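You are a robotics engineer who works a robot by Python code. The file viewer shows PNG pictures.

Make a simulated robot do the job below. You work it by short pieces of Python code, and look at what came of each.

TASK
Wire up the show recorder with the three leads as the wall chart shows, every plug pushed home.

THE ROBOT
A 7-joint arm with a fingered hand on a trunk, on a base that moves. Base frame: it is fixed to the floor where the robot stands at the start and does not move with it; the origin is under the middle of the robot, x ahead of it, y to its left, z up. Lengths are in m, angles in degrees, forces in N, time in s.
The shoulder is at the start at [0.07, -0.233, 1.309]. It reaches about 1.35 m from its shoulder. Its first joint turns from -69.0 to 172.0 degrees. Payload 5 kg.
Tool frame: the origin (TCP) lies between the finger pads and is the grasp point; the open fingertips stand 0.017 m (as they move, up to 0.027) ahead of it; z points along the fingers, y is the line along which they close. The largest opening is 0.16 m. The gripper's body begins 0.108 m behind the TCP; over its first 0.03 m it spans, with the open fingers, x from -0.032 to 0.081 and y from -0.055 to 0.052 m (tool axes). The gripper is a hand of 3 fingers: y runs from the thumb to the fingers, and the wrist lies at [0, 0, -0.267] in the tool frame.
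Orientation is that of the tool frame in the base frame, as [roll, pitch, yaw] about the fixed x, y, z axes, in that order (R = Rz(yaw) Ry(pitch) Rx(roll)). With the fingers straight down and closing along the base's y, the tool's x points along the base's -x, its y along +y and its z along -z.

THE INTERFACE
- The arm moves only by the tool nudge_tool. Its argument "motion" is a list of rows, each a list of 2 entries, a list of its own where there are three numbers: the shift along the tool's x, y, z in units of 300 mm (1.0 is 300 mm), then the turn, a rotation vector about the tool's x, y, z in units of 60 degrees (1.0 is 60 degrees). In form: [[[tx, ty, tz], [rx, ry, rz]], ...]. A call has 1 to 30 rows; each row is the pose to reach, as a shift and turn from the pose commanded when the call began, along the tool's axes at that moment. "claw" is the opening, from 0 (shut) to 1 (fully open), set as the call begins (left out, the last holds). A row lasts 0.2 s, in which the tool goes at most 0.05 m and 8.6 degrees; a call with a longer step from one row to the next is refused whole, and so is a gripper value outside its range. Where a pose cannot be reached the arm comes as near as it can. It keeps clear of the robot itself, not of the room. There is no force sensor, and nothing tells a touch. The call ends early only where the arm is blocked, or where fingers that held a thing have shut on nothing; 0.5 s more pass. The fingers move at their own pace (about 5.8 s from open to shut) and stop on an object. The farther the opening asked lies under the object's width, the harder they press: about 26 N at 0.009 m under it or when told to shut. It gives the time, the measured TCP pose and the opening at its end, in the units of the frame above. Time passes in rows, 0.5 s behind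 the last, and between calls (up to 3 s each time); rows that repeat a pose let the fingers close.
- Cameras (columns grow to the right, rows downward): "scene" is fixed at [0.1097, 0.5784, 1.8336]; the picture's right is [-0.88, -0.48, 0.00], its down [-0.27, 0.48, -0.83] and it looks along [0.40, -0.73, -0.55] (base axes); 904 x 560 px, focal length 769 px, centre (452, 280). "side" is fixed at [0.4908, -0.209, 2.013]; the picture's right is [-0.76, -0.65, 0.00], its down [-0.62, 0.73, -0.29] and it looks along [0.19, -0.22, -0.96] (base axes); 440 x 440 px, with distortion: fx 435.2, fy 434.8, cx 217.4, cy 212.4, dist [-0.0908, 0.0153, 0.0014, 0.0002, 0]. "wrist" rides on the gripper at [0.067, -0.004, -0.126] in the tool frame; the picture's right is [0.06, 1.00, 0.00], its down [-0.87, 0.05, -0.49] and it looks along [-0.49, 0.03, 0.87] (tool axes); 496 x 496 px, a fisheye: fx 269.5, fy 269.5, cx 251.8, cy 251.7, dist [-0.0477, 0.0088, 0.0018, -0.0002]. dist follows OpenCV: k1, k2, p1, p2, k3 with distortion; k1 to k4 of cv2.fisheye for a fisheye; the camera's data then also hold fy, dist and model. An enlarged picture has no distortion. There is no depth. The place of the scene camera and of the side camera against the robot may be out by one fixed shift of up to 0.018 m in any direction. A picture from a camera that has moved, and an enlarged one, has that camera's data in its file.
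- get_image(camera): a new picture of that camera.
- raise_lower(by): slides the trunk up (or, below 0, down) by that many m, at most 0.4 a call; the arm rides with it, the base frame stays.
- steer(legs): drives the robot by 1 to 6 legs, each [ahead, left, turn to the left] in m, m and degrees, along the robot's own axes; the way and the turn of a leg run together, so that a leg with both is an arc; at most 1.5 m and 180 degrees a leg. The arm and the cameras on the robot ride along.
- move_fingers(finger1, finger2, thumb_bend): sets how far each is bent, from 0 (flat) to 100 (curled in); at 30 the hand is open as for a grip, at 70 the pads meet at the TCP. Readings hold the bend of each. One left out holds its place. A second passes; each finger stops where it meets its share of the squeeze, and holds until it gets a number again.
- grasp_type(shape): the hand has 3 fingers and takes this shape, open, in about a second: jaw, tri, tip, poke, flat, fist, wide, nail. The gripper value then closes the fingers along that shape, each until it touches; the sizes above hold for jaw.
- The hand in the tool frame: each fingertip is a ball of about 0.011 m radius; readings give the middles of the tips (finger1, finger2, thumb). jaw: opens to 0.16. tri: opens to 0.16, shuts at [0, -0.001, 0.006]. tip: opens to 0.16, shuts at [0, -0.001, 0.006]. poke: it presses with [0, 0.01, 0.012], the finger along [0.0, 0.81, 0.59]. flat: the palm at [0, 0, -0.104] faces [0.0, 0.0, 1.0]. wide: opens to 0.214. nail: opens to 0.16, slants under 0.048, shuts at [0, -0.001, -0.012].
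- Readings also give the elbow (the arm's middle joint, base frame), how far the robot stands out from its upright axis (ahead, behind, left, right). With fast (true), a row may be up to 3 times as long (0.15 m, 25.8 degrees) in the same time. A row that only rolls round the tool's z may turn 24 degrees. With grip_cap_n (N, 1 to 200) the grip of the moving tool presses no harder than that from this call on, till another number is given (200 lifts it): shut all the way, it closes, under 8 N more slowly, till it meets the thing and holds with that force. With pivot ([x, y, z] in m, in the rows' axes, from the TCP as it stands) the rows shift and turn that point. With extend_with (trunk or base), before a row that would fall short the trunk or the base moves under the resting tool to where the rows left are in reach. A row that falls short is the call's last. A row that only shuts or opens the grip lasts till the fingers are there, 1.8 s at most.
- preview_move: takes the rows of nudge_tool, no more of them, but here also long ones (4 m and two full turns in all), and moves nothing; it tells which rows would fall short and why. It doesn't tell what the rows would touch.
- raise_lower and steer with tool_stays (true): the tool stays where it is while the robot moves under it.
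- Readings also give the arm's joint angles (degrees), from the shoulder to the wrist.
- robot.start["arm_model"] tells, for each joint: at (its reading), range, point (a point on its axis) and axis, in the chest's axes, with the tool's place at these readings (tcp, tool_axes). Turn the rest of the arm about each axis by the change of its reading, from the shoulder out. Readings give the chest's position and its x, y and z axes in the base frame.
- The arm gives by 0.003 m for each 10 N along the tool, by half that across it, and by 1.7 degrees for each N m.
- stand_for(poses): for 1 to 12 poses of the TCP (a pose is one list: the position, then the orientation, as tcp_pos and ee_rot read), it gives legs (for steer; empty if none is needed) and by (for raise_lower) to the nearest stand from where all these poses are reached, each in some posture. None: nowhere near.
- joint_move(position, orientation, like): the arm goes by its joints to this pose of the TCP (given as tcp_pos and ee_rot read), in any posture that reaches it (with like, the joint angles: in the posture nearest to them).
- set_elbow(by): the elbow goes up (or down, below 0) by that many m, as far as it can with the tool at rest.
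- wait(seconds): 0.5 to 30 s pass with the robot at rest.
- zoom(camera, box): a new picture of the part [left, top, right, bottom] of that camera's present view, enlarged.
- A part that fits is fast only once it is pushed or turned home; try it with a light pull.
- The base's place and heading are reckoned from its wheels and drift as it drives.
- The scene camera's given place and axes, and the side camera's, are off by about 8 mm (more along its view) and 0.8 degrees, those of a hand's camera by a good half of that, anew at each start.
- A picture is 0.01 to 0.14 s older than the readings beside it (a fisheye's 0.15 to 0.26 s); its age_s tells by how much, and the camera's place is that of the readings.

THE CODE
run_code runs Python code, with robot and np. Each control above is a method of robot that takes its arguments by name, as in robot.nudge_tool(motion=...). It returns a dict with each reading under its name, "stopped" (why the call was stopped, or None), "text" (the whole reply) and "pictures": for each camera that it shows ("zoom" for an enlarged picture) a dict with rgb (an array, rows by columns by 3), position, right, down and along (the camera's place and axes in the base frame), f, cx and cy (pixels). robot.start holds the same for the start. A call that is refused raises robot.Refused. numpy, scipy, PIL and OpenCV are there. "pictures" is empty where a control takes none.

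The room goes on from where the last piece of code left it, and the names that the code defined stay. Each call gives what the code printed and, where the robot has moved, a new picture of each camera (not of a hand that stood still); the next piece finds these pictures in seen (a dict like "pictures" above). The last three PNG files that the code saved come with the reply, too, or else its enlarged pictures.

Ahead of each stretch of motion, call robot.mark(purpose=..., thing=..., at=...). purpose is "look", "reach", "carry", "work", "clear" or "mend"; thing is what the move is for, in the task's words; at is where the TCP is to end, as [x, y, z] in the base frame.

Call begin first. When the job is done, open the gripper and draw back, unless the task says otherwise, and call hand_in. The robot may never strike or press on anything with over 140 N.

Request:
begin()

```text
The code runs in /workdir/runs/start0.
time: 0.0
tcp_pos: [0.4667, -0.6507, 1.267]
ee_rot: [-179.9, -0.1, 180.0]
finger_gap: 0.16
shape: jaw
bend: [30.0, 30.0, 30.0]
fingertips: [[0.0155, 0.0898, 0.0073], [-0.015, 0.0891, 0.007], [0.0001, -0.0925, 0.0057]]
joint angles: [13.5, 126.5, -5.8, 115.5, -82.2, 35.7, 21.6]
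elbow: [0.0283, -0.6883, 1.6411]
trunk travel left (down, up): [-0.699, 0.241]
robot x, y, heading: [-0.0027, -0.0012, 0.1]
stands out: [0.521, 0.28, 0.28, 0.793]
chest position: [0.0031, -0.0072, 1.3084]
chest axes: [[1.0, 0.0, -0.0017], [0.0, 1.0, 0.0058], [0.0017, -0.0058, 1.0]]
at 0 s; pictures: scene, wrist, side
```

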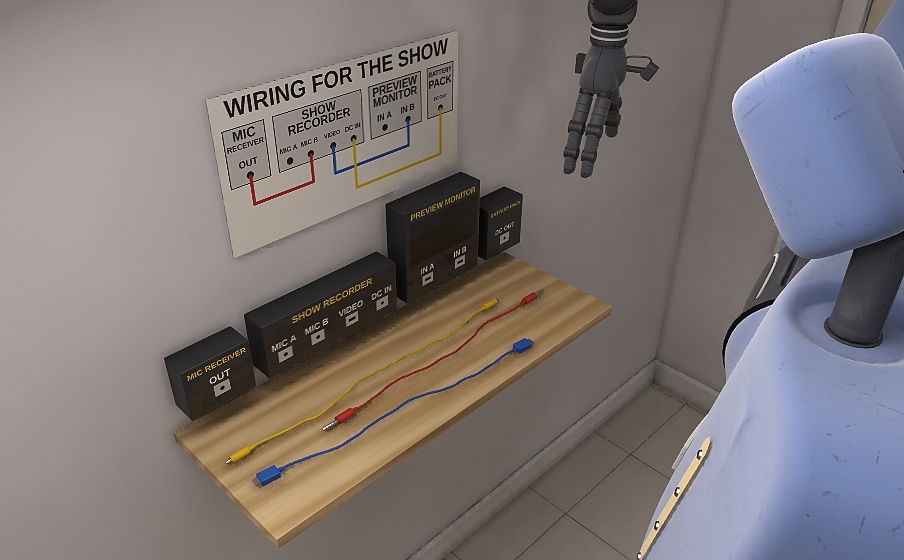

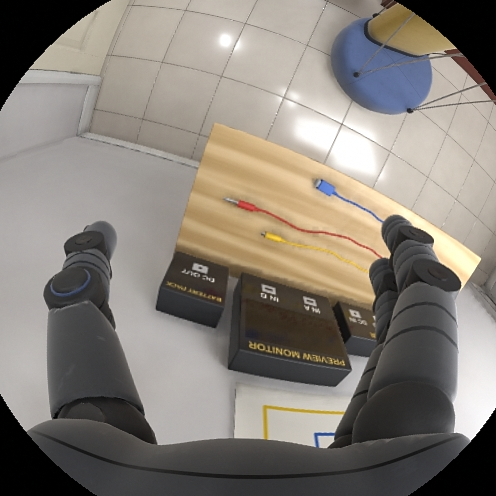

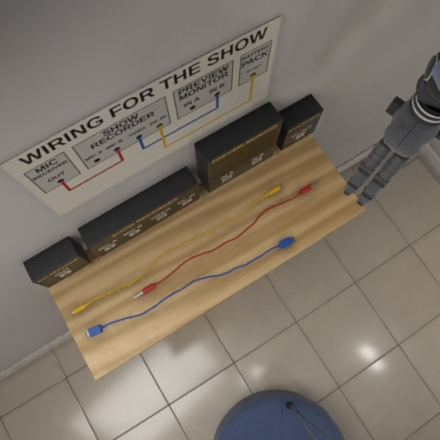

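```python
import json
print(robot.start.keys())
for k,v in robot.start.items():
    if k!='pictures': print(k, v)
for k,p in robot.start['pictures'].items():
    print(k,{a:b for a,b in p.items() if a!='rgb'})
z=robot.zoom(camera='scene',box=[190,20,480,270])
z=robot.zoom(camera='scene',box=[150,240,410,440])
z=robot.zoom(camera='scene',box=[370,160,570,370])
```

```text
dict_keys(['stopped', 'text', 'time', 'tcp_pos', 'ee_rot', 'finger_gap', 'shape', 'bend', 'fingertips', 'joint angles', 'elbow', 'trunk travel left (down, up)', 'robot x, y, heading', 'stands out', 'chest position', 'chest axes', 'pictures', 'arm_model'])
stopped None
text time: 0.0
tcp_pos: [0.4667, -0.6507, 1.267]
ee_rot: [-179.9, -0.1, 180.0]
finger_gap: 0.16
shape: jaw
bend: [30.0, 30.0, 30.0]
fingertips: [[0.0155, 0.0898, 0.0073], [-0.015, 0.0891, 0.007], [0.0001, -0.0925, 0.0057]]
joint angles: [13.5, 126.5, -5.8, 115.5, -82.2, 35.7, 21.6]
elbow: [0.0283, -0.6883, 1.6411]
trunk travel left (down, up): [-0.699, 0.241]
robot x, y, heading: [-0.0027, -0.0012, 0.1]
stands out: [0.521, 0.28, 0.28, 0.793]
chest position: [0.0031, -0.0072, 1.3084]
chest axes: [[1.0, 0.0, -0.0017], [0.0, 1.0, 0.0058], [0.0017, -0.0058, 1.0]]
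time 0.0
tcp_pos [0.4667, -0.6507, 1.267]
ee_rot [-179.9, -0.1, 180.0]
finger_gap 0.16
shape jaw
bend [30.0, 30.0, 30.0]
fingertips [[0.0155, 0.0898, 0.0073], [-0.015, 0.0891, 0.007], [0.0001, -0.0925, 0.0057]]
joint angles [13.5, 126.5, -5.8, 115.5, -82.2, 35.7, 21.6]
elbow [0.0283, -0.6883, 1.6411]
trunk travel left (down, up) [-0.699, 0.241]
robot x, y, heading [-0.0027, -0.0012, 0.1]
stands out [0.521, 0.28, 0.28, 0.793]
chest position [0.0031, -0.0072, 1.3084]
chest axes [[1.0, 0.0, -0.0017], [0.0, 1.0, 0.0058], [0.0017, -0.0058, 1.0]]
arm_model {'at': [13.46, 126.51, -5.78, 115.45, -82.23, 35.75, 21.63], 'range': [[-66.0, 170.0], [-23.0, 147.0], [-147.0, 147.0], [2.0, 144.0], [-84.0, 84.0], [-115.0, 115.0], [-172.0, 172.0]], 'point': [[0.0678, -0.1377, 0.0015], [0.0678, -0.2256, 0.002], [0.0443, -0.3605, 0.1002], [0.0267, -0.6773, 0.3352], [0.4411, -0.5822, 0.3106], [0.4615, -0.6342, 0.2347], [0.4616, -0.6348, 0.1797]], 'axis': [[0.0, -1.0, 0.0058], [-0.9722, -0.0013, -0.2343], [-0.1394, -0.8004, 0.5831], [-0.0895, 0.5966, 0.7975], [0.298, -0.7481, 0.593], [0.9295, 0.3687, -0.0019], [0.0022, -0.0108, -0.9999]], 'slides': [False, False, False, False, False, False, False], 'tcp': [0.4621, -0.6371, -0.032], 'tool_axes': [[-1.0, -0.0001, -0.0022], [-0.0001, 0.9999, -0.0108], [0.0022, -0.0108, -0.9999]]}
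scene {'position': array([0.1097, 0.5784, 1.8336]), 'right': array([-0.8767, -0.4811,  0.    ]), 'down': array([-0.2655,  0.4839, -0.8339]), 'along': array([ 0.4011, -0.7311, -0.5519]), 'f': 769.3, 'cx': 452.0, 'cy': 280.0, 'age_s': 0.097}
wrist {'position': array([ 0.4   , -0.6554,  1.3945]), 'right': array([-0.0629,  0.998 , -0.0013]), 'down': array([0.8693, 0.0555, 0.4912]), 'along': array([ 0.4903,  0.0299, -0.871 ]), 'f': 269.5, 'cx': 251.8, 'cy': 251.7, 'fy': 269.5, 'dist': array([-0.0477,  0.0088,  0.0018, -0.0002]), 'model': 'fisheye', 'age_s': 0.221}
side {'position': array([ 0.4908, -0.209 ,  2.013 ]), 'right': array([-0.7613, -0.6484,  0.    ]), 'down': array([-0.621 ,  0.7292, -0.2873]), 'along': array([ 0.1863, -0.2187, -0.9578]), 'f': 435.2, 'cx': 217.4, 'cy': 212.4, 'fy': 434.8, 'dist': array([-0.0908,  0.0153,  0.0014,  0.0002,  0.    ]), 'model': 'radial', 'age_s': 0.107}
at 0 s; pictures: 002_zoom.png, 003_zoom.png, 004_zoom.png
```

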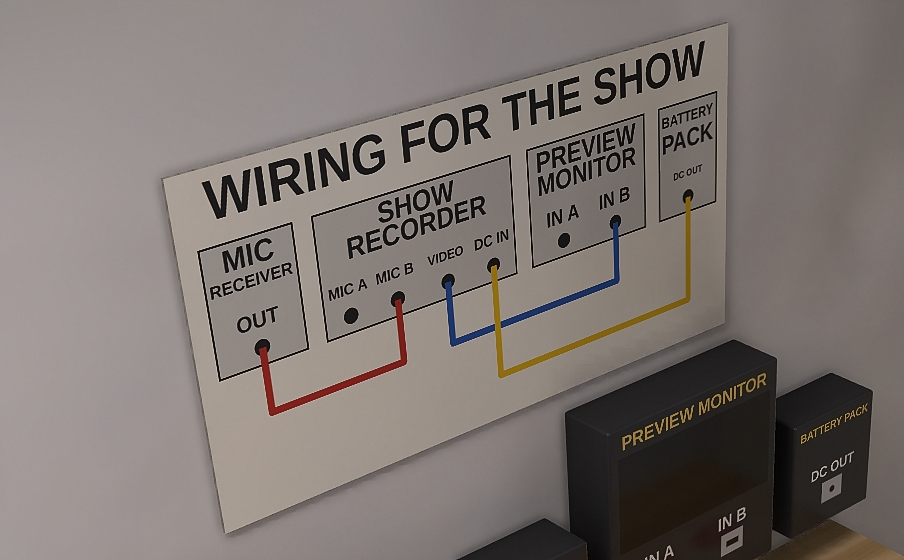

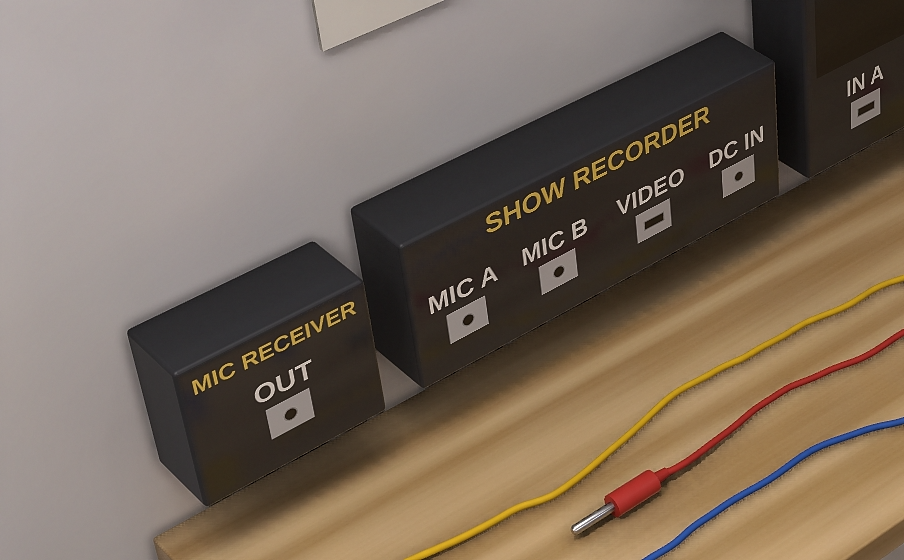

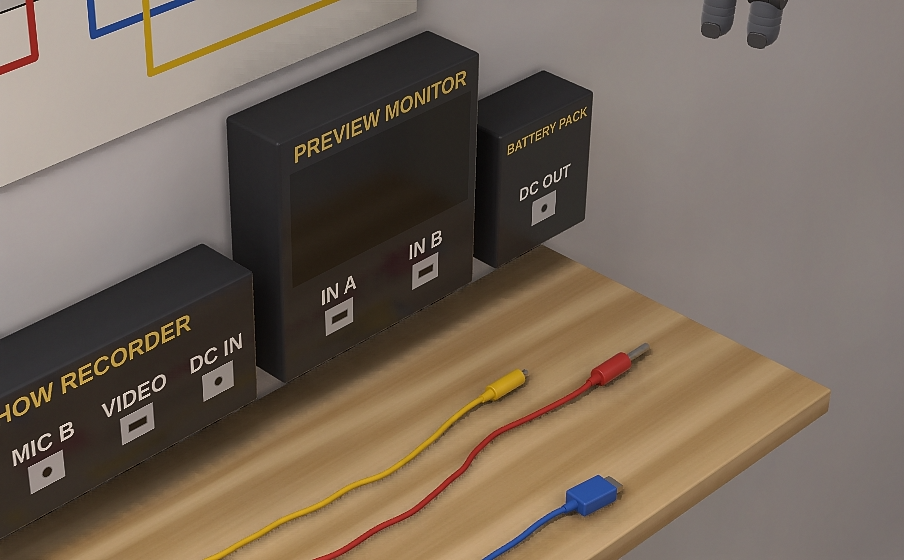

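```python
import cv2
from PIL import Image, ImageDraw
from scipy.spatial.transform import Rotation as Rot
from scipy.optimize import least_squares
Z={}
def zoom(name,cam,box):
    r=robot.zoom(camera=cam,box=box)
    p=r['pictures']['zoom']; Z[name]=p
    return p
def info(p): return {a:b for a,b in p.items() if a!='rgb'}
p=zoom('sc_plugL','scene',[215,390,365,500]); print(info(p),p['rgb'].shape)
p=zoom('sc_plugR','scene',[450,270,600,365]); print(info(p))
p=zoom('sd_all','side',[10,80,380,390]); print(info(p),p['rgb'].shape)
```

```text
{'position': array([0.1097, 0.5784, 1.8336]), 'right': array([-0.8767, -0.4811,  0.    ]), 'down': array([-0.2655,  0.4839, -0.8339]), 'along': array([ 0.4011, -0.7311, -0.5519]), 'f': 3916.4, 'cx': 1276.7, 'cy': -560.0, 'age_s': 0.097} (560, 904, 3)
{'position': array([0.1097, 0.5784, 1.8336]), 'right': array([-0.8767, -0.4811,  0.    ]), 'down': array([-0.2655,  0.4839, -0.8339]), 'along': array([ 0.4011, -0.7311, -0.5519]), 'f': 4534.8, 'cx': 21.7, 'cy': 58.9, 'age_s': 0.097}
{'position': array([ 0.4908, -0.209 ,  2.013 ]), 'right': array([-0.7613, -0.6484,  0.    ]), 'down': array([-0.621 ,  0.7292, -0.2873]), 'along': array([ 0.1863, -0.2187, -0.9578]), 'f': 501.5, 'cx': 247.5, 'cy': 192.9, 'age_s': 0.107} (440, 440, 3)
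at 0 s; pictures: 005_zoom.png, 006_zoom.png, 007_zoom.png
```

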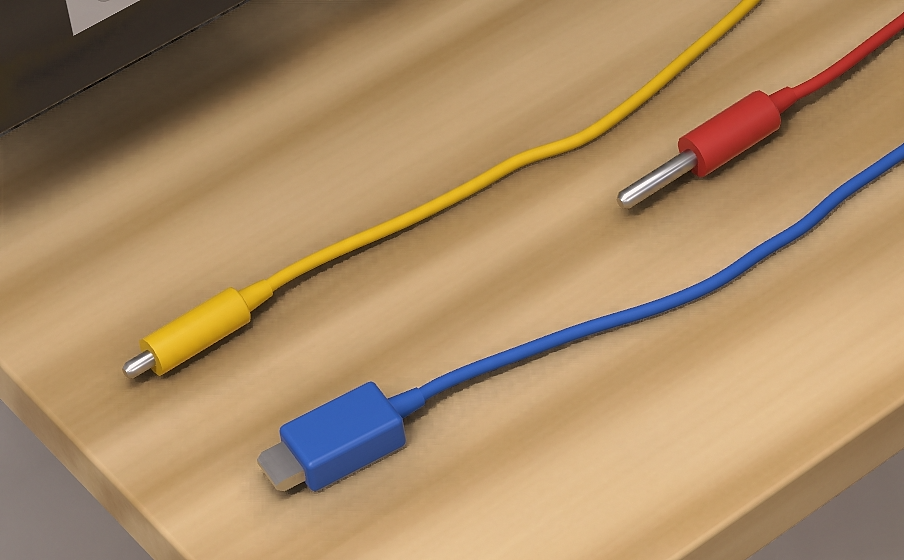

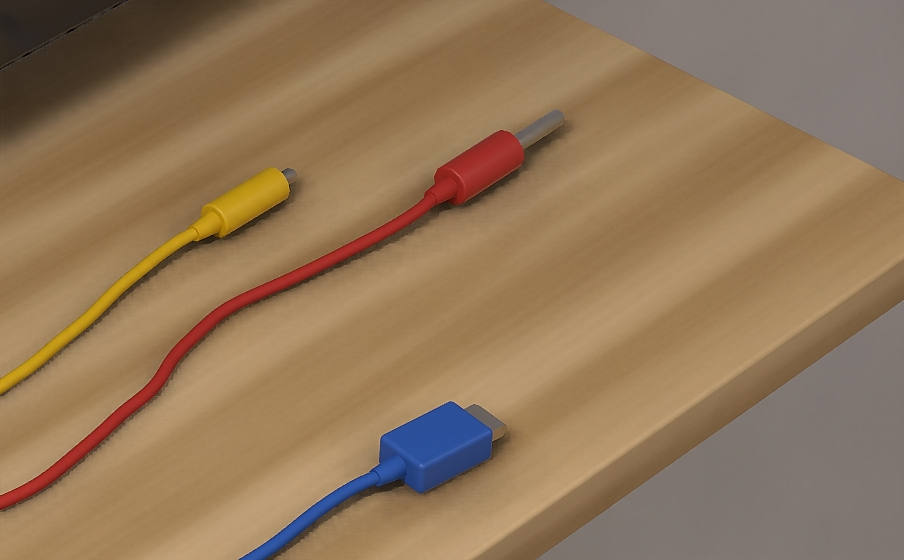

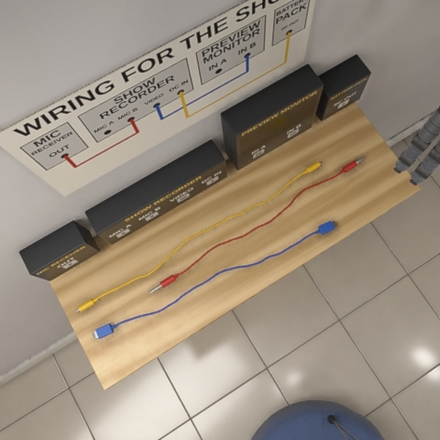

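```python
def save(name,p,scale=2,pts=None):
    im=Image.fromarray(p['rgb'] if isinstance(p,dict) else p)
    im=im.resize((im.width*scale,im.height*scale),Image.LANCZOS)
    if pts is not None:
        d=ImageDraw.Draw(im)
        for q in pts:
            x,y=(q[0]+.5)*scale-.5,(q[1]+.5)*scale-.5
            d.line([x-5,y,x+5,y],fill=(0,255,0));d.line([x,y-5,x,y+5],fill=(0,255,0))
    im.save(name+'.png')
p=zoom('sd_L','side',[55,255,165,365]); save('a',p)
p=zoom('sd_R','side',[235,160,345,270]); save('b',p)
p=zoom('wr_0','wrist',[150,110,400,360]); save('c',p); print(info(p))
```

```text
{'position': array([ 0.4   , -0.6554,  1.3945]), 'right': array([-0.0629,  0.998 , -0.0013]), 'down': array([0.8693, 0.0555, 0.4912]), 'along': array([ 0.4903,  0.0299, -0.871 ]), 'f': 421.4, 'cx': 192.3, 'cy': 288.2, 'age_s': 0.221}
at 0 s; pictures: a.png, b.png, c.png
```

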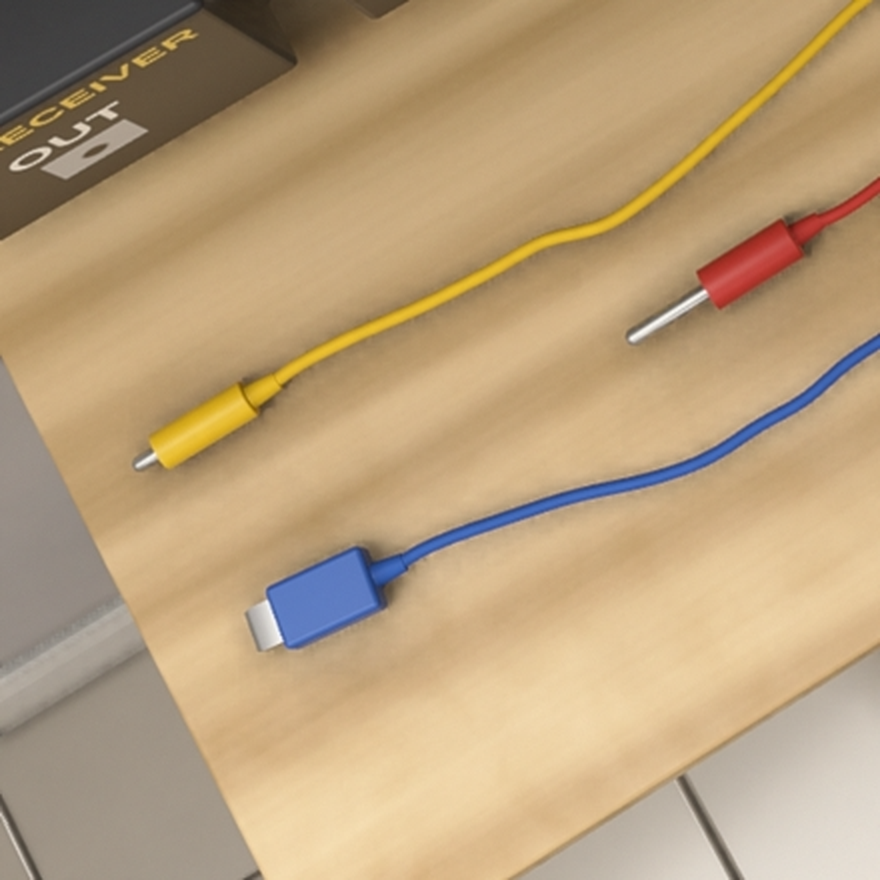

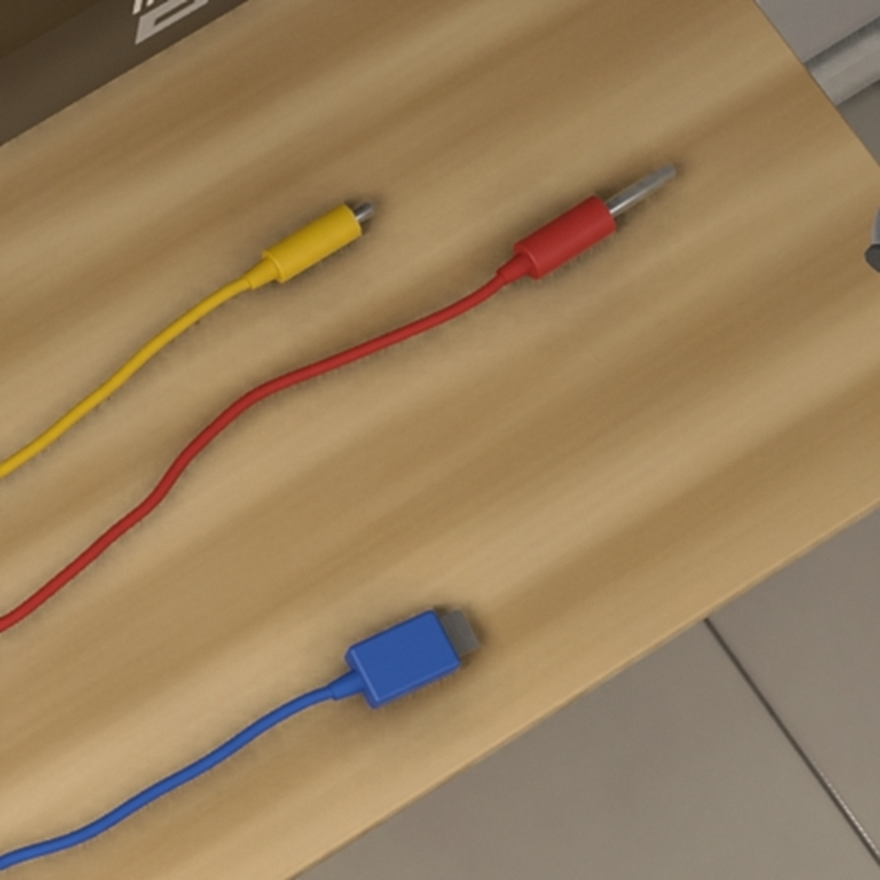

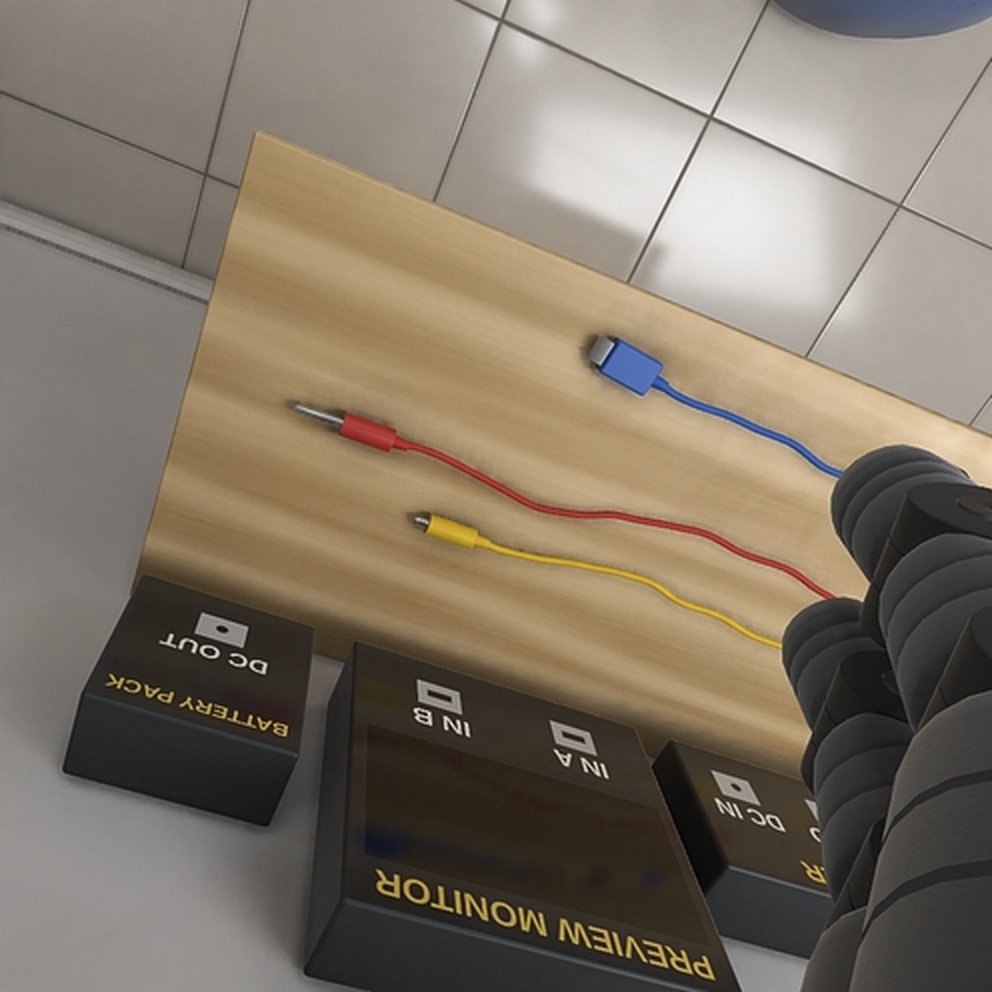

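```python
np.set_printoptions(precision=4,suppress=True,linewidth=160)
def camR(p):
    M=np.array([p['right'],p['down'],p['along']]).T
    u,s,vt=np.linalg.svd(M); return u@vt
def nrm(p,uv):
    uv=np.array(uv,float)
    K=np.array([[p['f'],0,p['cx']],[0,p.get('fy',p['f']),p['cy']],[0,0,1]])
    m=p.get('model')
    if m=='fisheye': x=cv2.fisheye.undistortPoints(uv.reshape(1,1,2),K,np.array(p['dist'])).ravel()
    elif m=='radial': x=cv2.undistortPoints(uv.reshape(1,1,2),K,np.array(p['dist'])).ravel()
    else: x=np.array([(uv[0]-p['cx'])/p['f'],(uv[1]-p['cy'])/p.get('fy',p['f'])])
    d=np.array([x[0],x[1],1.]); return d/np.linalg.norm(d)
def ray(p,uv): return np.array(p['position']),camR(p)@nrm(p,uv)
def tri(*rays):
    A=np.zeros((3,3));b=np.zeros(3)
    for o,d in rays:
        M=np.eye(3)-np.outer(d,d);A+=M;b+=M@o
    X=np.linalg.solve(A,b)
    return X,[round(float(np.linalg.norm(np.cross(X-o,d))),4) for o,d in rays]
S0=robot.start['pictures']
h=lambda x,y:((x+.5)/2-.5,(y+.5)/2-.5)
P={
'yLtip':[(Z['sc_plugL'],(126,372)),(Z['sd_L'],h(135,465))],
'rLtip':[(Z['sc_plugL'],(620,203)),(Z['sd_L'],h(629,339))],
'bLtip':[(Z['sc_plugL'],(268,474)),(Z['sd_L'],h(252,632))],
'yRtip':[(Z['sc_plugR'],(296,173)),(Z['sd_R'],h(373,208)),(Z['wr_0'],h(414,519))],
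'rRtip':[(Z['sc_plugR'],(562,115)),(Z['sd_R'],h(676,170)),(Z['wr_0'],h(293,407))],
'bRtip':[(Z['sc_plugR'],(492,416)),(Z['sd_R'],h(472,628)),(Z['wr_0'],h(594,349))],
'cornerL':[(S0['scene'],(277,540)),(S0['side'],(95,379))],
'cornerR':[(S0['scene'],(612,306)),(Z['wr_0'],h(257,131))],
'OUT':[(S0['scene'],(222,388)),(Z['sd_L'],h(95,150))],
'DCOUT':[(S0['scene'],(504,238)),(Z['wr_0'],h(223,629)),(S0['side'],(303,136))],
'INB':[(S0['scene'],(460,261)),(Z['wr_0'],h(439,696)),(S0['side'],(258,164))],
'INA':[(S0['scene'],(428,279)),(Z['wr_0'],h(572,737)),(S0['side'],(227,180))],
'DCIN':[(S0['scene'],(382,303)),(Z['wr_0'],h(735,788)),(S0['side'],(187,202))],
}
for k,v in P.items(): print(k,*tri(*[ray(*a) for a in v]))
```

```text
yLtip [ 0.8282 -0.0118  0.9077] [0.0155, 0.0155]
rLtip [ 0.7343 -0.1441  0.9124] [0.0157, 0.0157]
bLtip [ 0.7617 -0.0007  0.9087] [0.0147, 0.0147]
yRtip [ 0.6341 -0.6222  0.9172] [0.0217, 0.015, 0.0074]
rRtip [ 0.5644 -0.6976  0.9218] [0.0223, 0.0152, 0.0074]
bRtip [ 0.5195 -0.5288  0.9184] [0.02, 0.0143, 0.006]
cornerL [0.6705 0.0602 0.8985] [0.0123, 0.0123]
cornerR [ 0.4296 -0.7164  0.914 ] [0.0131, 0.0131]
OUT [ 0.8832 -0.0825  0.9872] [0.0165, 0.0165]
DCOUT [ 0.6713 -0.7309  0.9985] [0.0265, 0.0077, 0.0207]
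INB [ 0.7114 -0.6013  0.9955] [0.0247, 0.0073, 0.0183]
INA [ 0.7413 -0.5171  0.9911] [0.0217, 0.0068, 0.0159]
DCIN [ 0.7779 -0.4061  0.99  ] [0.0209, 0.007, 0.0157]
at 0 s; pictures: none, as the robot has not moved
```

```python
p=zoom('sc_hand0','scene',[530,40,690,190]); save('a',p,1)
p=zoom('sd_hand0','side',[335,125,425,215]); save('b',p)
p=zoom('sc_hand1','scene',[550,100,640,190]); save('c',p,1)
```

```text
at 0 s; pictures: a.png, b.png, c.png
```

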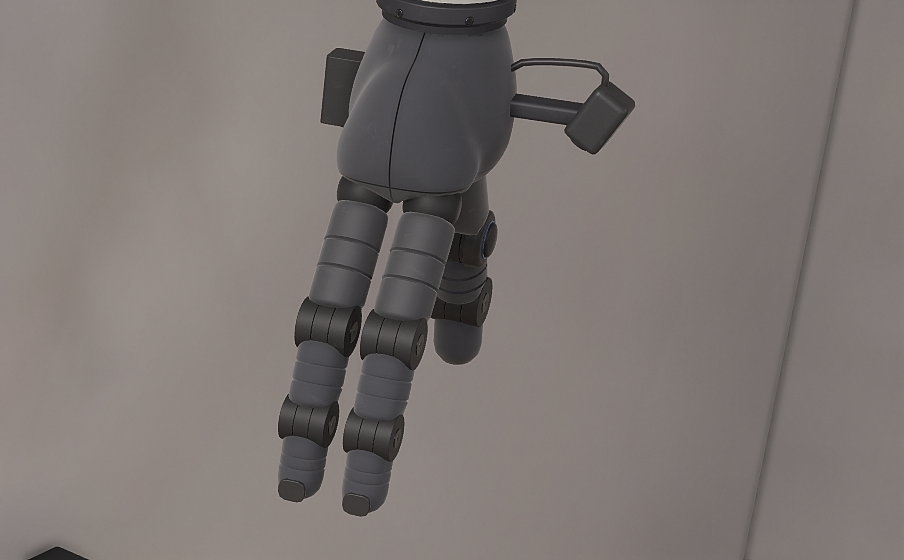

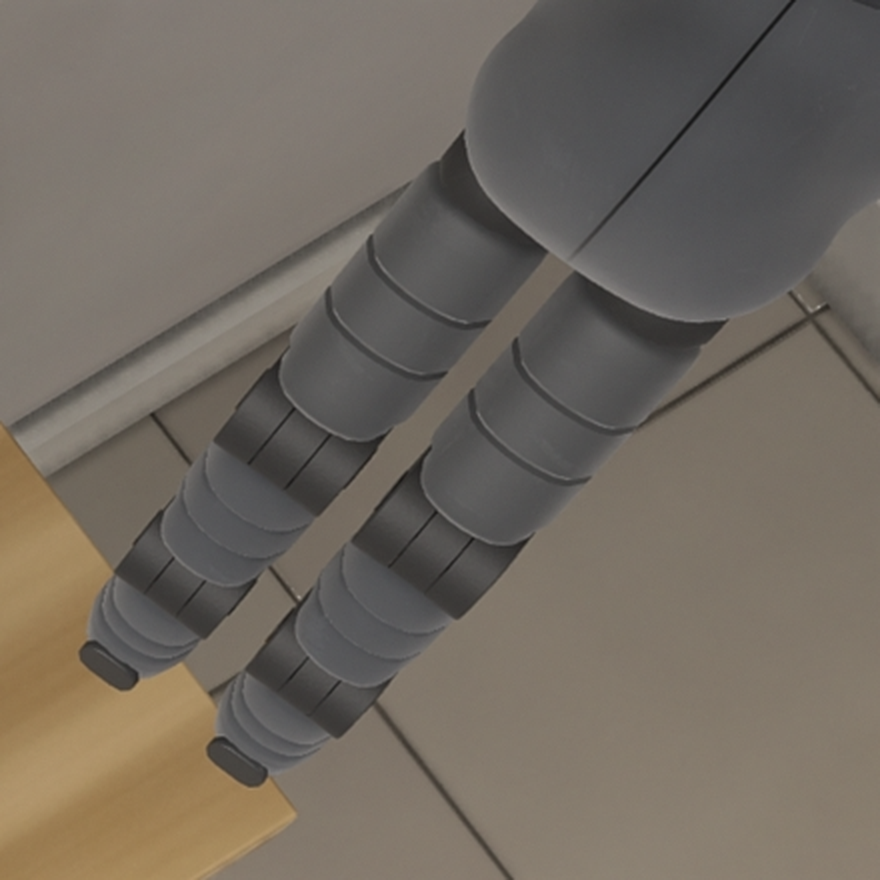

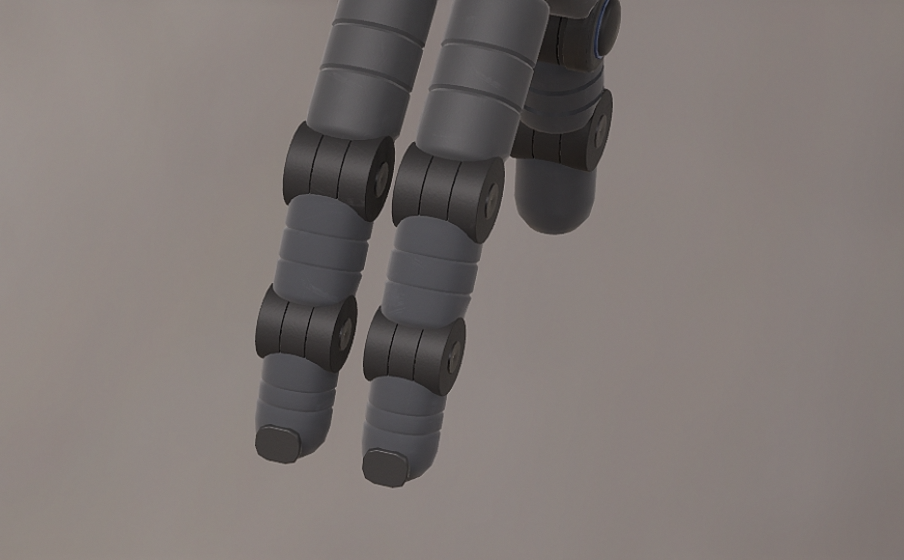

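```python
sock_sc={'OUT':(222,388),'MICA':(286,354),'MICB':(318,337),'VIDEO':(352,319),'DCIN':(382,303),'INA':(428,279),'INB':(460,261),'DCOUT':(504,238)}
sock_sd={'OUT':(66,274),'MICA':(111,244),'MICB':(136,231),'VIDEO':(163,216),'DCIN':(187,202),'INA':(227,180),'INB':(258,164),'DCOUT':(303,136)}
sock_wr={'DCIN':(355,311),'INA':(309,300),'INB':(269,289),'DCOUT':(200,268)}
rows=[]
for cam,dd,hw in (('scene',sock_sc,(60,37)),('side',sock_sd,(30,30)),('wrist',sock_wr,(35,35))):
    row=[]
    for k,(x,y) in dd.items():
        p=zoom(cam+'_'+k,cam,[x-hw[0],y-hw[1],x+hw[0],y+hw[1]])
        H,W=p['rgb'].shape[:2]
        row.append(p['rgb'][H//2-110:H//2+110,W//2-110:W//2+110])
    rows+= [np.hstack(row[i:i+4]) for i in range(0,len(row),4)]
Image.fromarray(np.vstack(rows)).save('a.png')
```

```text
at 0 s; pictures: a.png
```

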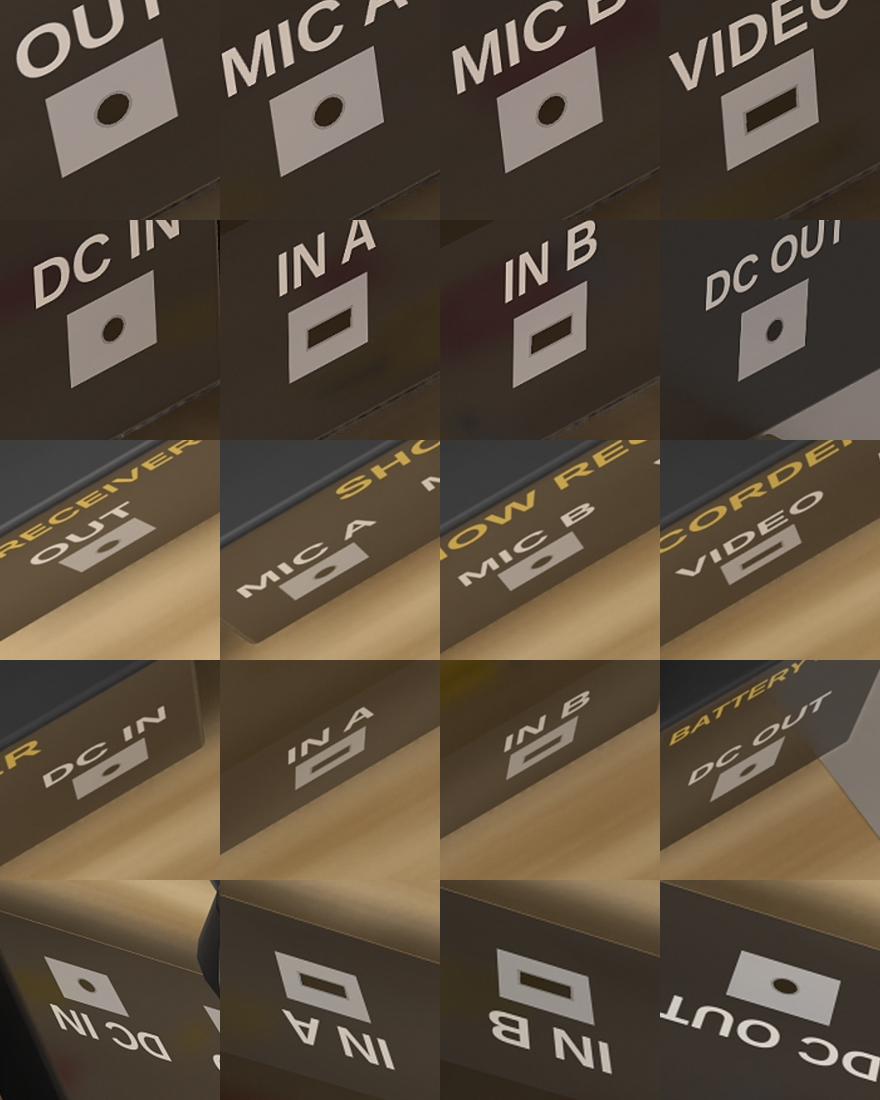

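```python
from scipy import ndimage as ndi
def plate(p,c=None,win=110,dbg=False):
    g=p['rgb'].astype(float)[...,2]   # blue channel: plate is bright, wood is darker
    H,W=g.shape
    if c is None: c=(W/2,H/2)
    x0,y0=int(round(c[0])),int(round(c[1]))
    sub=g[max(0,y0-35):y0+35,max(0,x0-45):x0+45]
    hi=np.percentile(sub,88); lo=np.percentile(g[max(0,y0-70):y0+70,max(0,x0-70):x0+70],20)
    th=(hi+lo)/2
    lab,n=ndi.label(ndi.binary_opening(g>th,iterations=1))
    best=None
    for i,sl in enumerate(ndi.find_objects(lab)):
        m=lab[sl]==i+1
        if m.sum()<300 or max(m.shape)>3*win: continue
        f=ndi.binary_fill_holes(m); yy,xx=np.nonzero(f); cc=np.array([xx.mean()+sl[1].start,yy.mean()+sl[0].start])
        d=np.linalg.norm(cc-c)
        if best is None or d<best[0]: best=(d,i+1,cc)
    m=ndi.binary_fill_holes(lab==best[1]).astype(np.uint8)
    cnt=max(cv2.findContours(m,cv2.RETR_EXTERNAL,cv2.CHAIN_APPROX_NONE)[0],key=len)
    hull=cv2.convexHull(cnt)
    for e in np.linspace(1,15,30):
        q=cv2.approxPolyDP(hull,e,True)
        if len(q)==4: break
    q=q.reshape(-1,2).astype(float)
    for it in range(2):
        L=[];cen=q.mean(0)
        for i in range(4):
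            a,b=q[i],q[(i+1)%4]; t=(b-a)/np.linalg.norm(b-a); nn=np.array([-t[1],t[0]])
            if nn@(a-cen)<0: nn=-nn
            pts=[]
            for s in np.linspace(.2,.8,25):
                o=a+(b-a)*s; ss=np.arange(-3,3.01,.25)
                v=ndi.map_coordinates(g,[o[1]+ss*nn[1],o[0]+ss*nn[0]],order=1)
                w=np.clip(-np.diff(v),0,None)**2
                pts.append(o+nn*((ss[:-1]+.125)@w/(w.sum()+1e-9)))
            vx,vy,xx,yy=cv2.fitLine(np.array(pts,np.float32),cv2.DIST_HUBER,0,.01,.01).ravel()
            L.append(np.cross([xx,yy,1],[xx+vx*10,yy+vy*10,1]))
        q=np.array([(lambda v:v[:2]/v[2])(np.cross(L[i-1],L[i])) for i in range(4)])
    hq=np.c_[q,np.ones(4)]
    v=np.cross(np.cross(hq[0],hq[2]),np.cross(hq[1],hq[3]))
    return v[:2]/v[2],q
OBS=[] # (view, point name, unit ray in the camera frame, sigma)
PL={}
rows=[]
for cam,dd in (('scene',sock_sc),('side',sock_sd),('wrist',sock_wr)):
    row=[]
    for k in dd:
        p=Z[cam+'_'+k]; c,q=plate(p); PL[cam,k]=(c,q)
        im=p['rgb'].copy()
        for a in list(q)+[c]: cv2.circle(im,(int(round(a[0])),int(round(a[1]))),1,(0,255,0),-1)
        H,W=im.shape[:2]; row.append(im[H//2-110:H//2+110,W//2-110:W//2+110])
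    rows+= [np.hstack(row[i:i+4]) for i in range(0,len(row),4)]
Image.fromarray(np.vstack(rows)).save('a.png')
p=zoom('sd_chart','side',[40,50,280,210]); save('b',p)
p=zoom('sc_chart','scene',[190,20,480,270]); save('c',p,1)
```

```text
at 0 s; pictures: a.png, b.png, c.png
```

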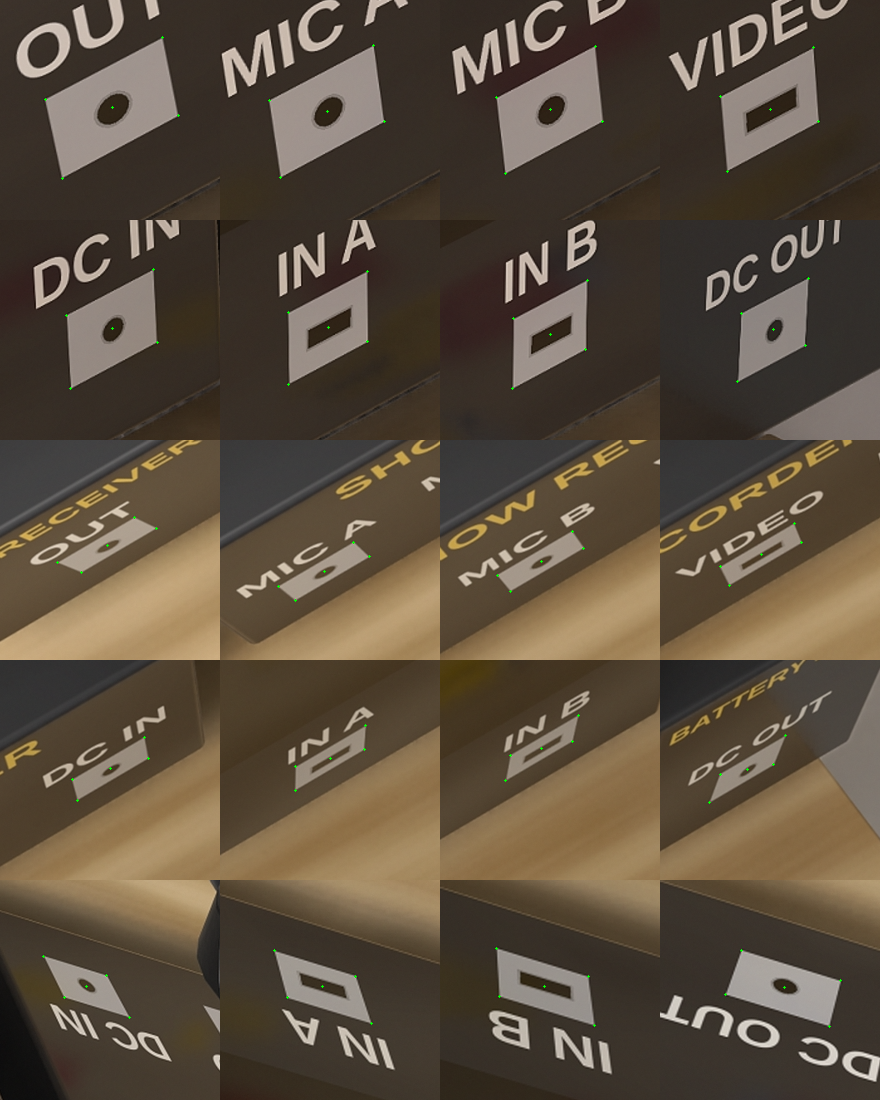

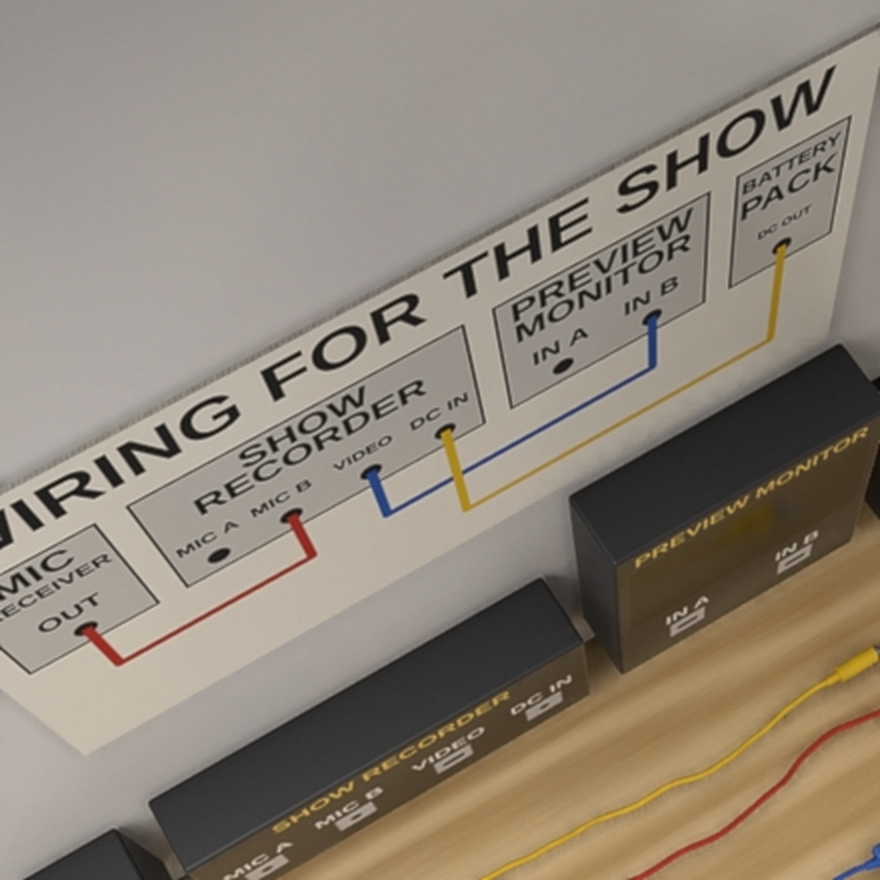

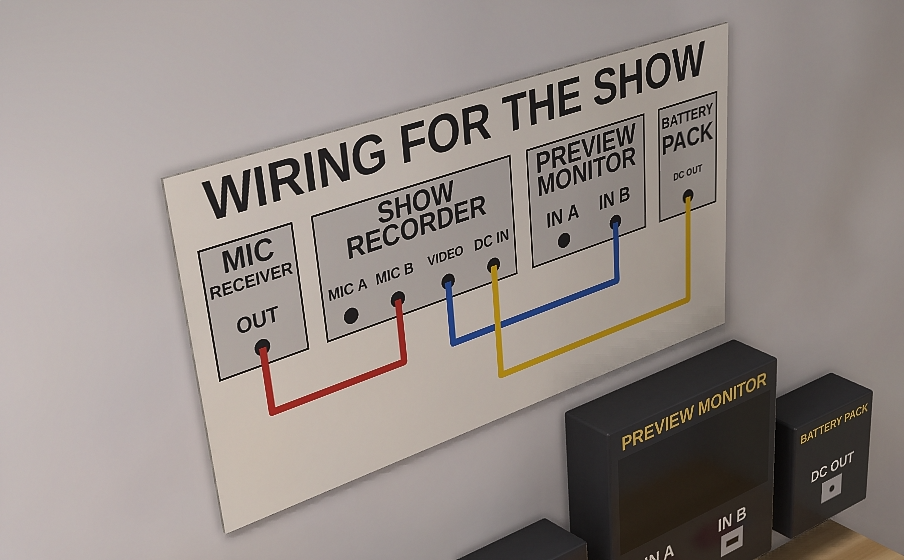

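```python
def proj0(p,X):
    x=camR(p).T@(np.array(X)-p['position'])
    return projc(p,x)
def projc(p,x):
    K=np.array([[p['f'],0,p['cx']],[0,p.get('fy',p['f']),p['cy']],[0,0,1]]); m=p.get('model'); x=np.array(x,float)
    if m=='fisheye': return cv2.fisheye.projectPoints(x.reshape(1,1,3),np.zeros(3),np.zeros(3),K,np.array(p['dist']))[0].ravel()
    if m=='radial': return cv2.projectPoints(x.reshape(1,1,3),np.zeros(3),np.zeros(3),K,np.array(p['dist']))[0].ravel()
    return np.array([p['f']*x[0]/x[2]+p['cx'],p.get('fy',p['f'])*x[1]/x[2]+p['cy']])
def zat(name,cam,uv,hw=None):
    hw=hw or {'scene':37,'side':30,'wrist':35}[cam]
    a=hw*904/560 if cam=='scene' else hw
    W,H={'scene':(904,560),'side':(440,440),'wrist':(496,496)}[cam]
    b=[max(0,uv[0]-a),max(0,uv[1]-hw),min(W,uv[0]+a),min(H,uv[1]+hw)]
    return zoom(name,cam,[int(round(v)) for v in b])
feat={'cMICA':{'scene':projc(S0['scene'],nrm(Z['sc_chart'],(351,316))),'side':projc(S0['side'],nrm(Z['sd_chart'],h(219,555)))},
'cINA':{'scene':projc(S0['scene'],nrm(Z['sc_chart'],(564,240))),'side':projc(S0['side'],nrm(Z['sd_chart'],h(563,365)))},
'corL':{'scene':(277,540),'side':(95,379)},
'corR':{'scene':(612,306),'side':projc(S0['side'],nrm(Z['sd_hand0'],h(296,817))),'wrist':projc(S0['wrist'],nrm(Z['wr_0'],h(257,131)))}}
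def tile(p,c,r=30,s=5):
    x0,y0=int(round(c[0]))-r,int(round(c[1]))-r
    im=Image.fromarray(p['rgb']).crop((x0,y0,x0+2*r,y0+2*r)).resize((2*r*s,2*r*s),Image.BICUBIC)
    d=ImageDraw.Draw(im)
    for x in range((x0//10+1)*10,x0+2*r,10):
        X=(x-x0+.5)*s; d.line([X,0,X,6],fill=(0,255,0)); d.text((X-8,8),str(x),fill=(0,255,0))
    for y in range((y0//10+1)*10,y0+2*r,10):
        Y=(y-y0+.5)*s; d.line([0,Y,6,Y],fill=(0,255,0)); d.text((8,Y-5),str(y),fill=(0,255,0))
    X,Y=(c[0]-x0+.5)*s,(c[1]-y0+.5)*s
    d.ellipse([X-2,Y-2,X+2,Y+2],fill=(255,0,255))
    return np.array(im)
T=[]
for k,v in feat.items():
    for cam,uv in v.items():
        p=zat(cam+'_'+k,cam,uv); c=projc(p,nrm(S0[cam],uv)); print(k,cam,c)
        T.append(tile(p,c))
Image.fromarray(np.vstack([np.hstack(T[i:i+3]) for i in (0,3,6)])).save('a.png')
```

```text
cMICA scene [451.2571 280.5692]
cMICA side [221.7062 221.6065]
cINA scene [451.8982 281.0734]
cINA side [223.3813 222.2591]
corL scene [451.9879 409.3351]
corL side [222.5165 217.135 ]
corR scene [452.0139 279.9635]
corR side [217.4046 222.145 ]
corR wrist [264.9633 275.9105]
at 0 s; pictures: a.png
```

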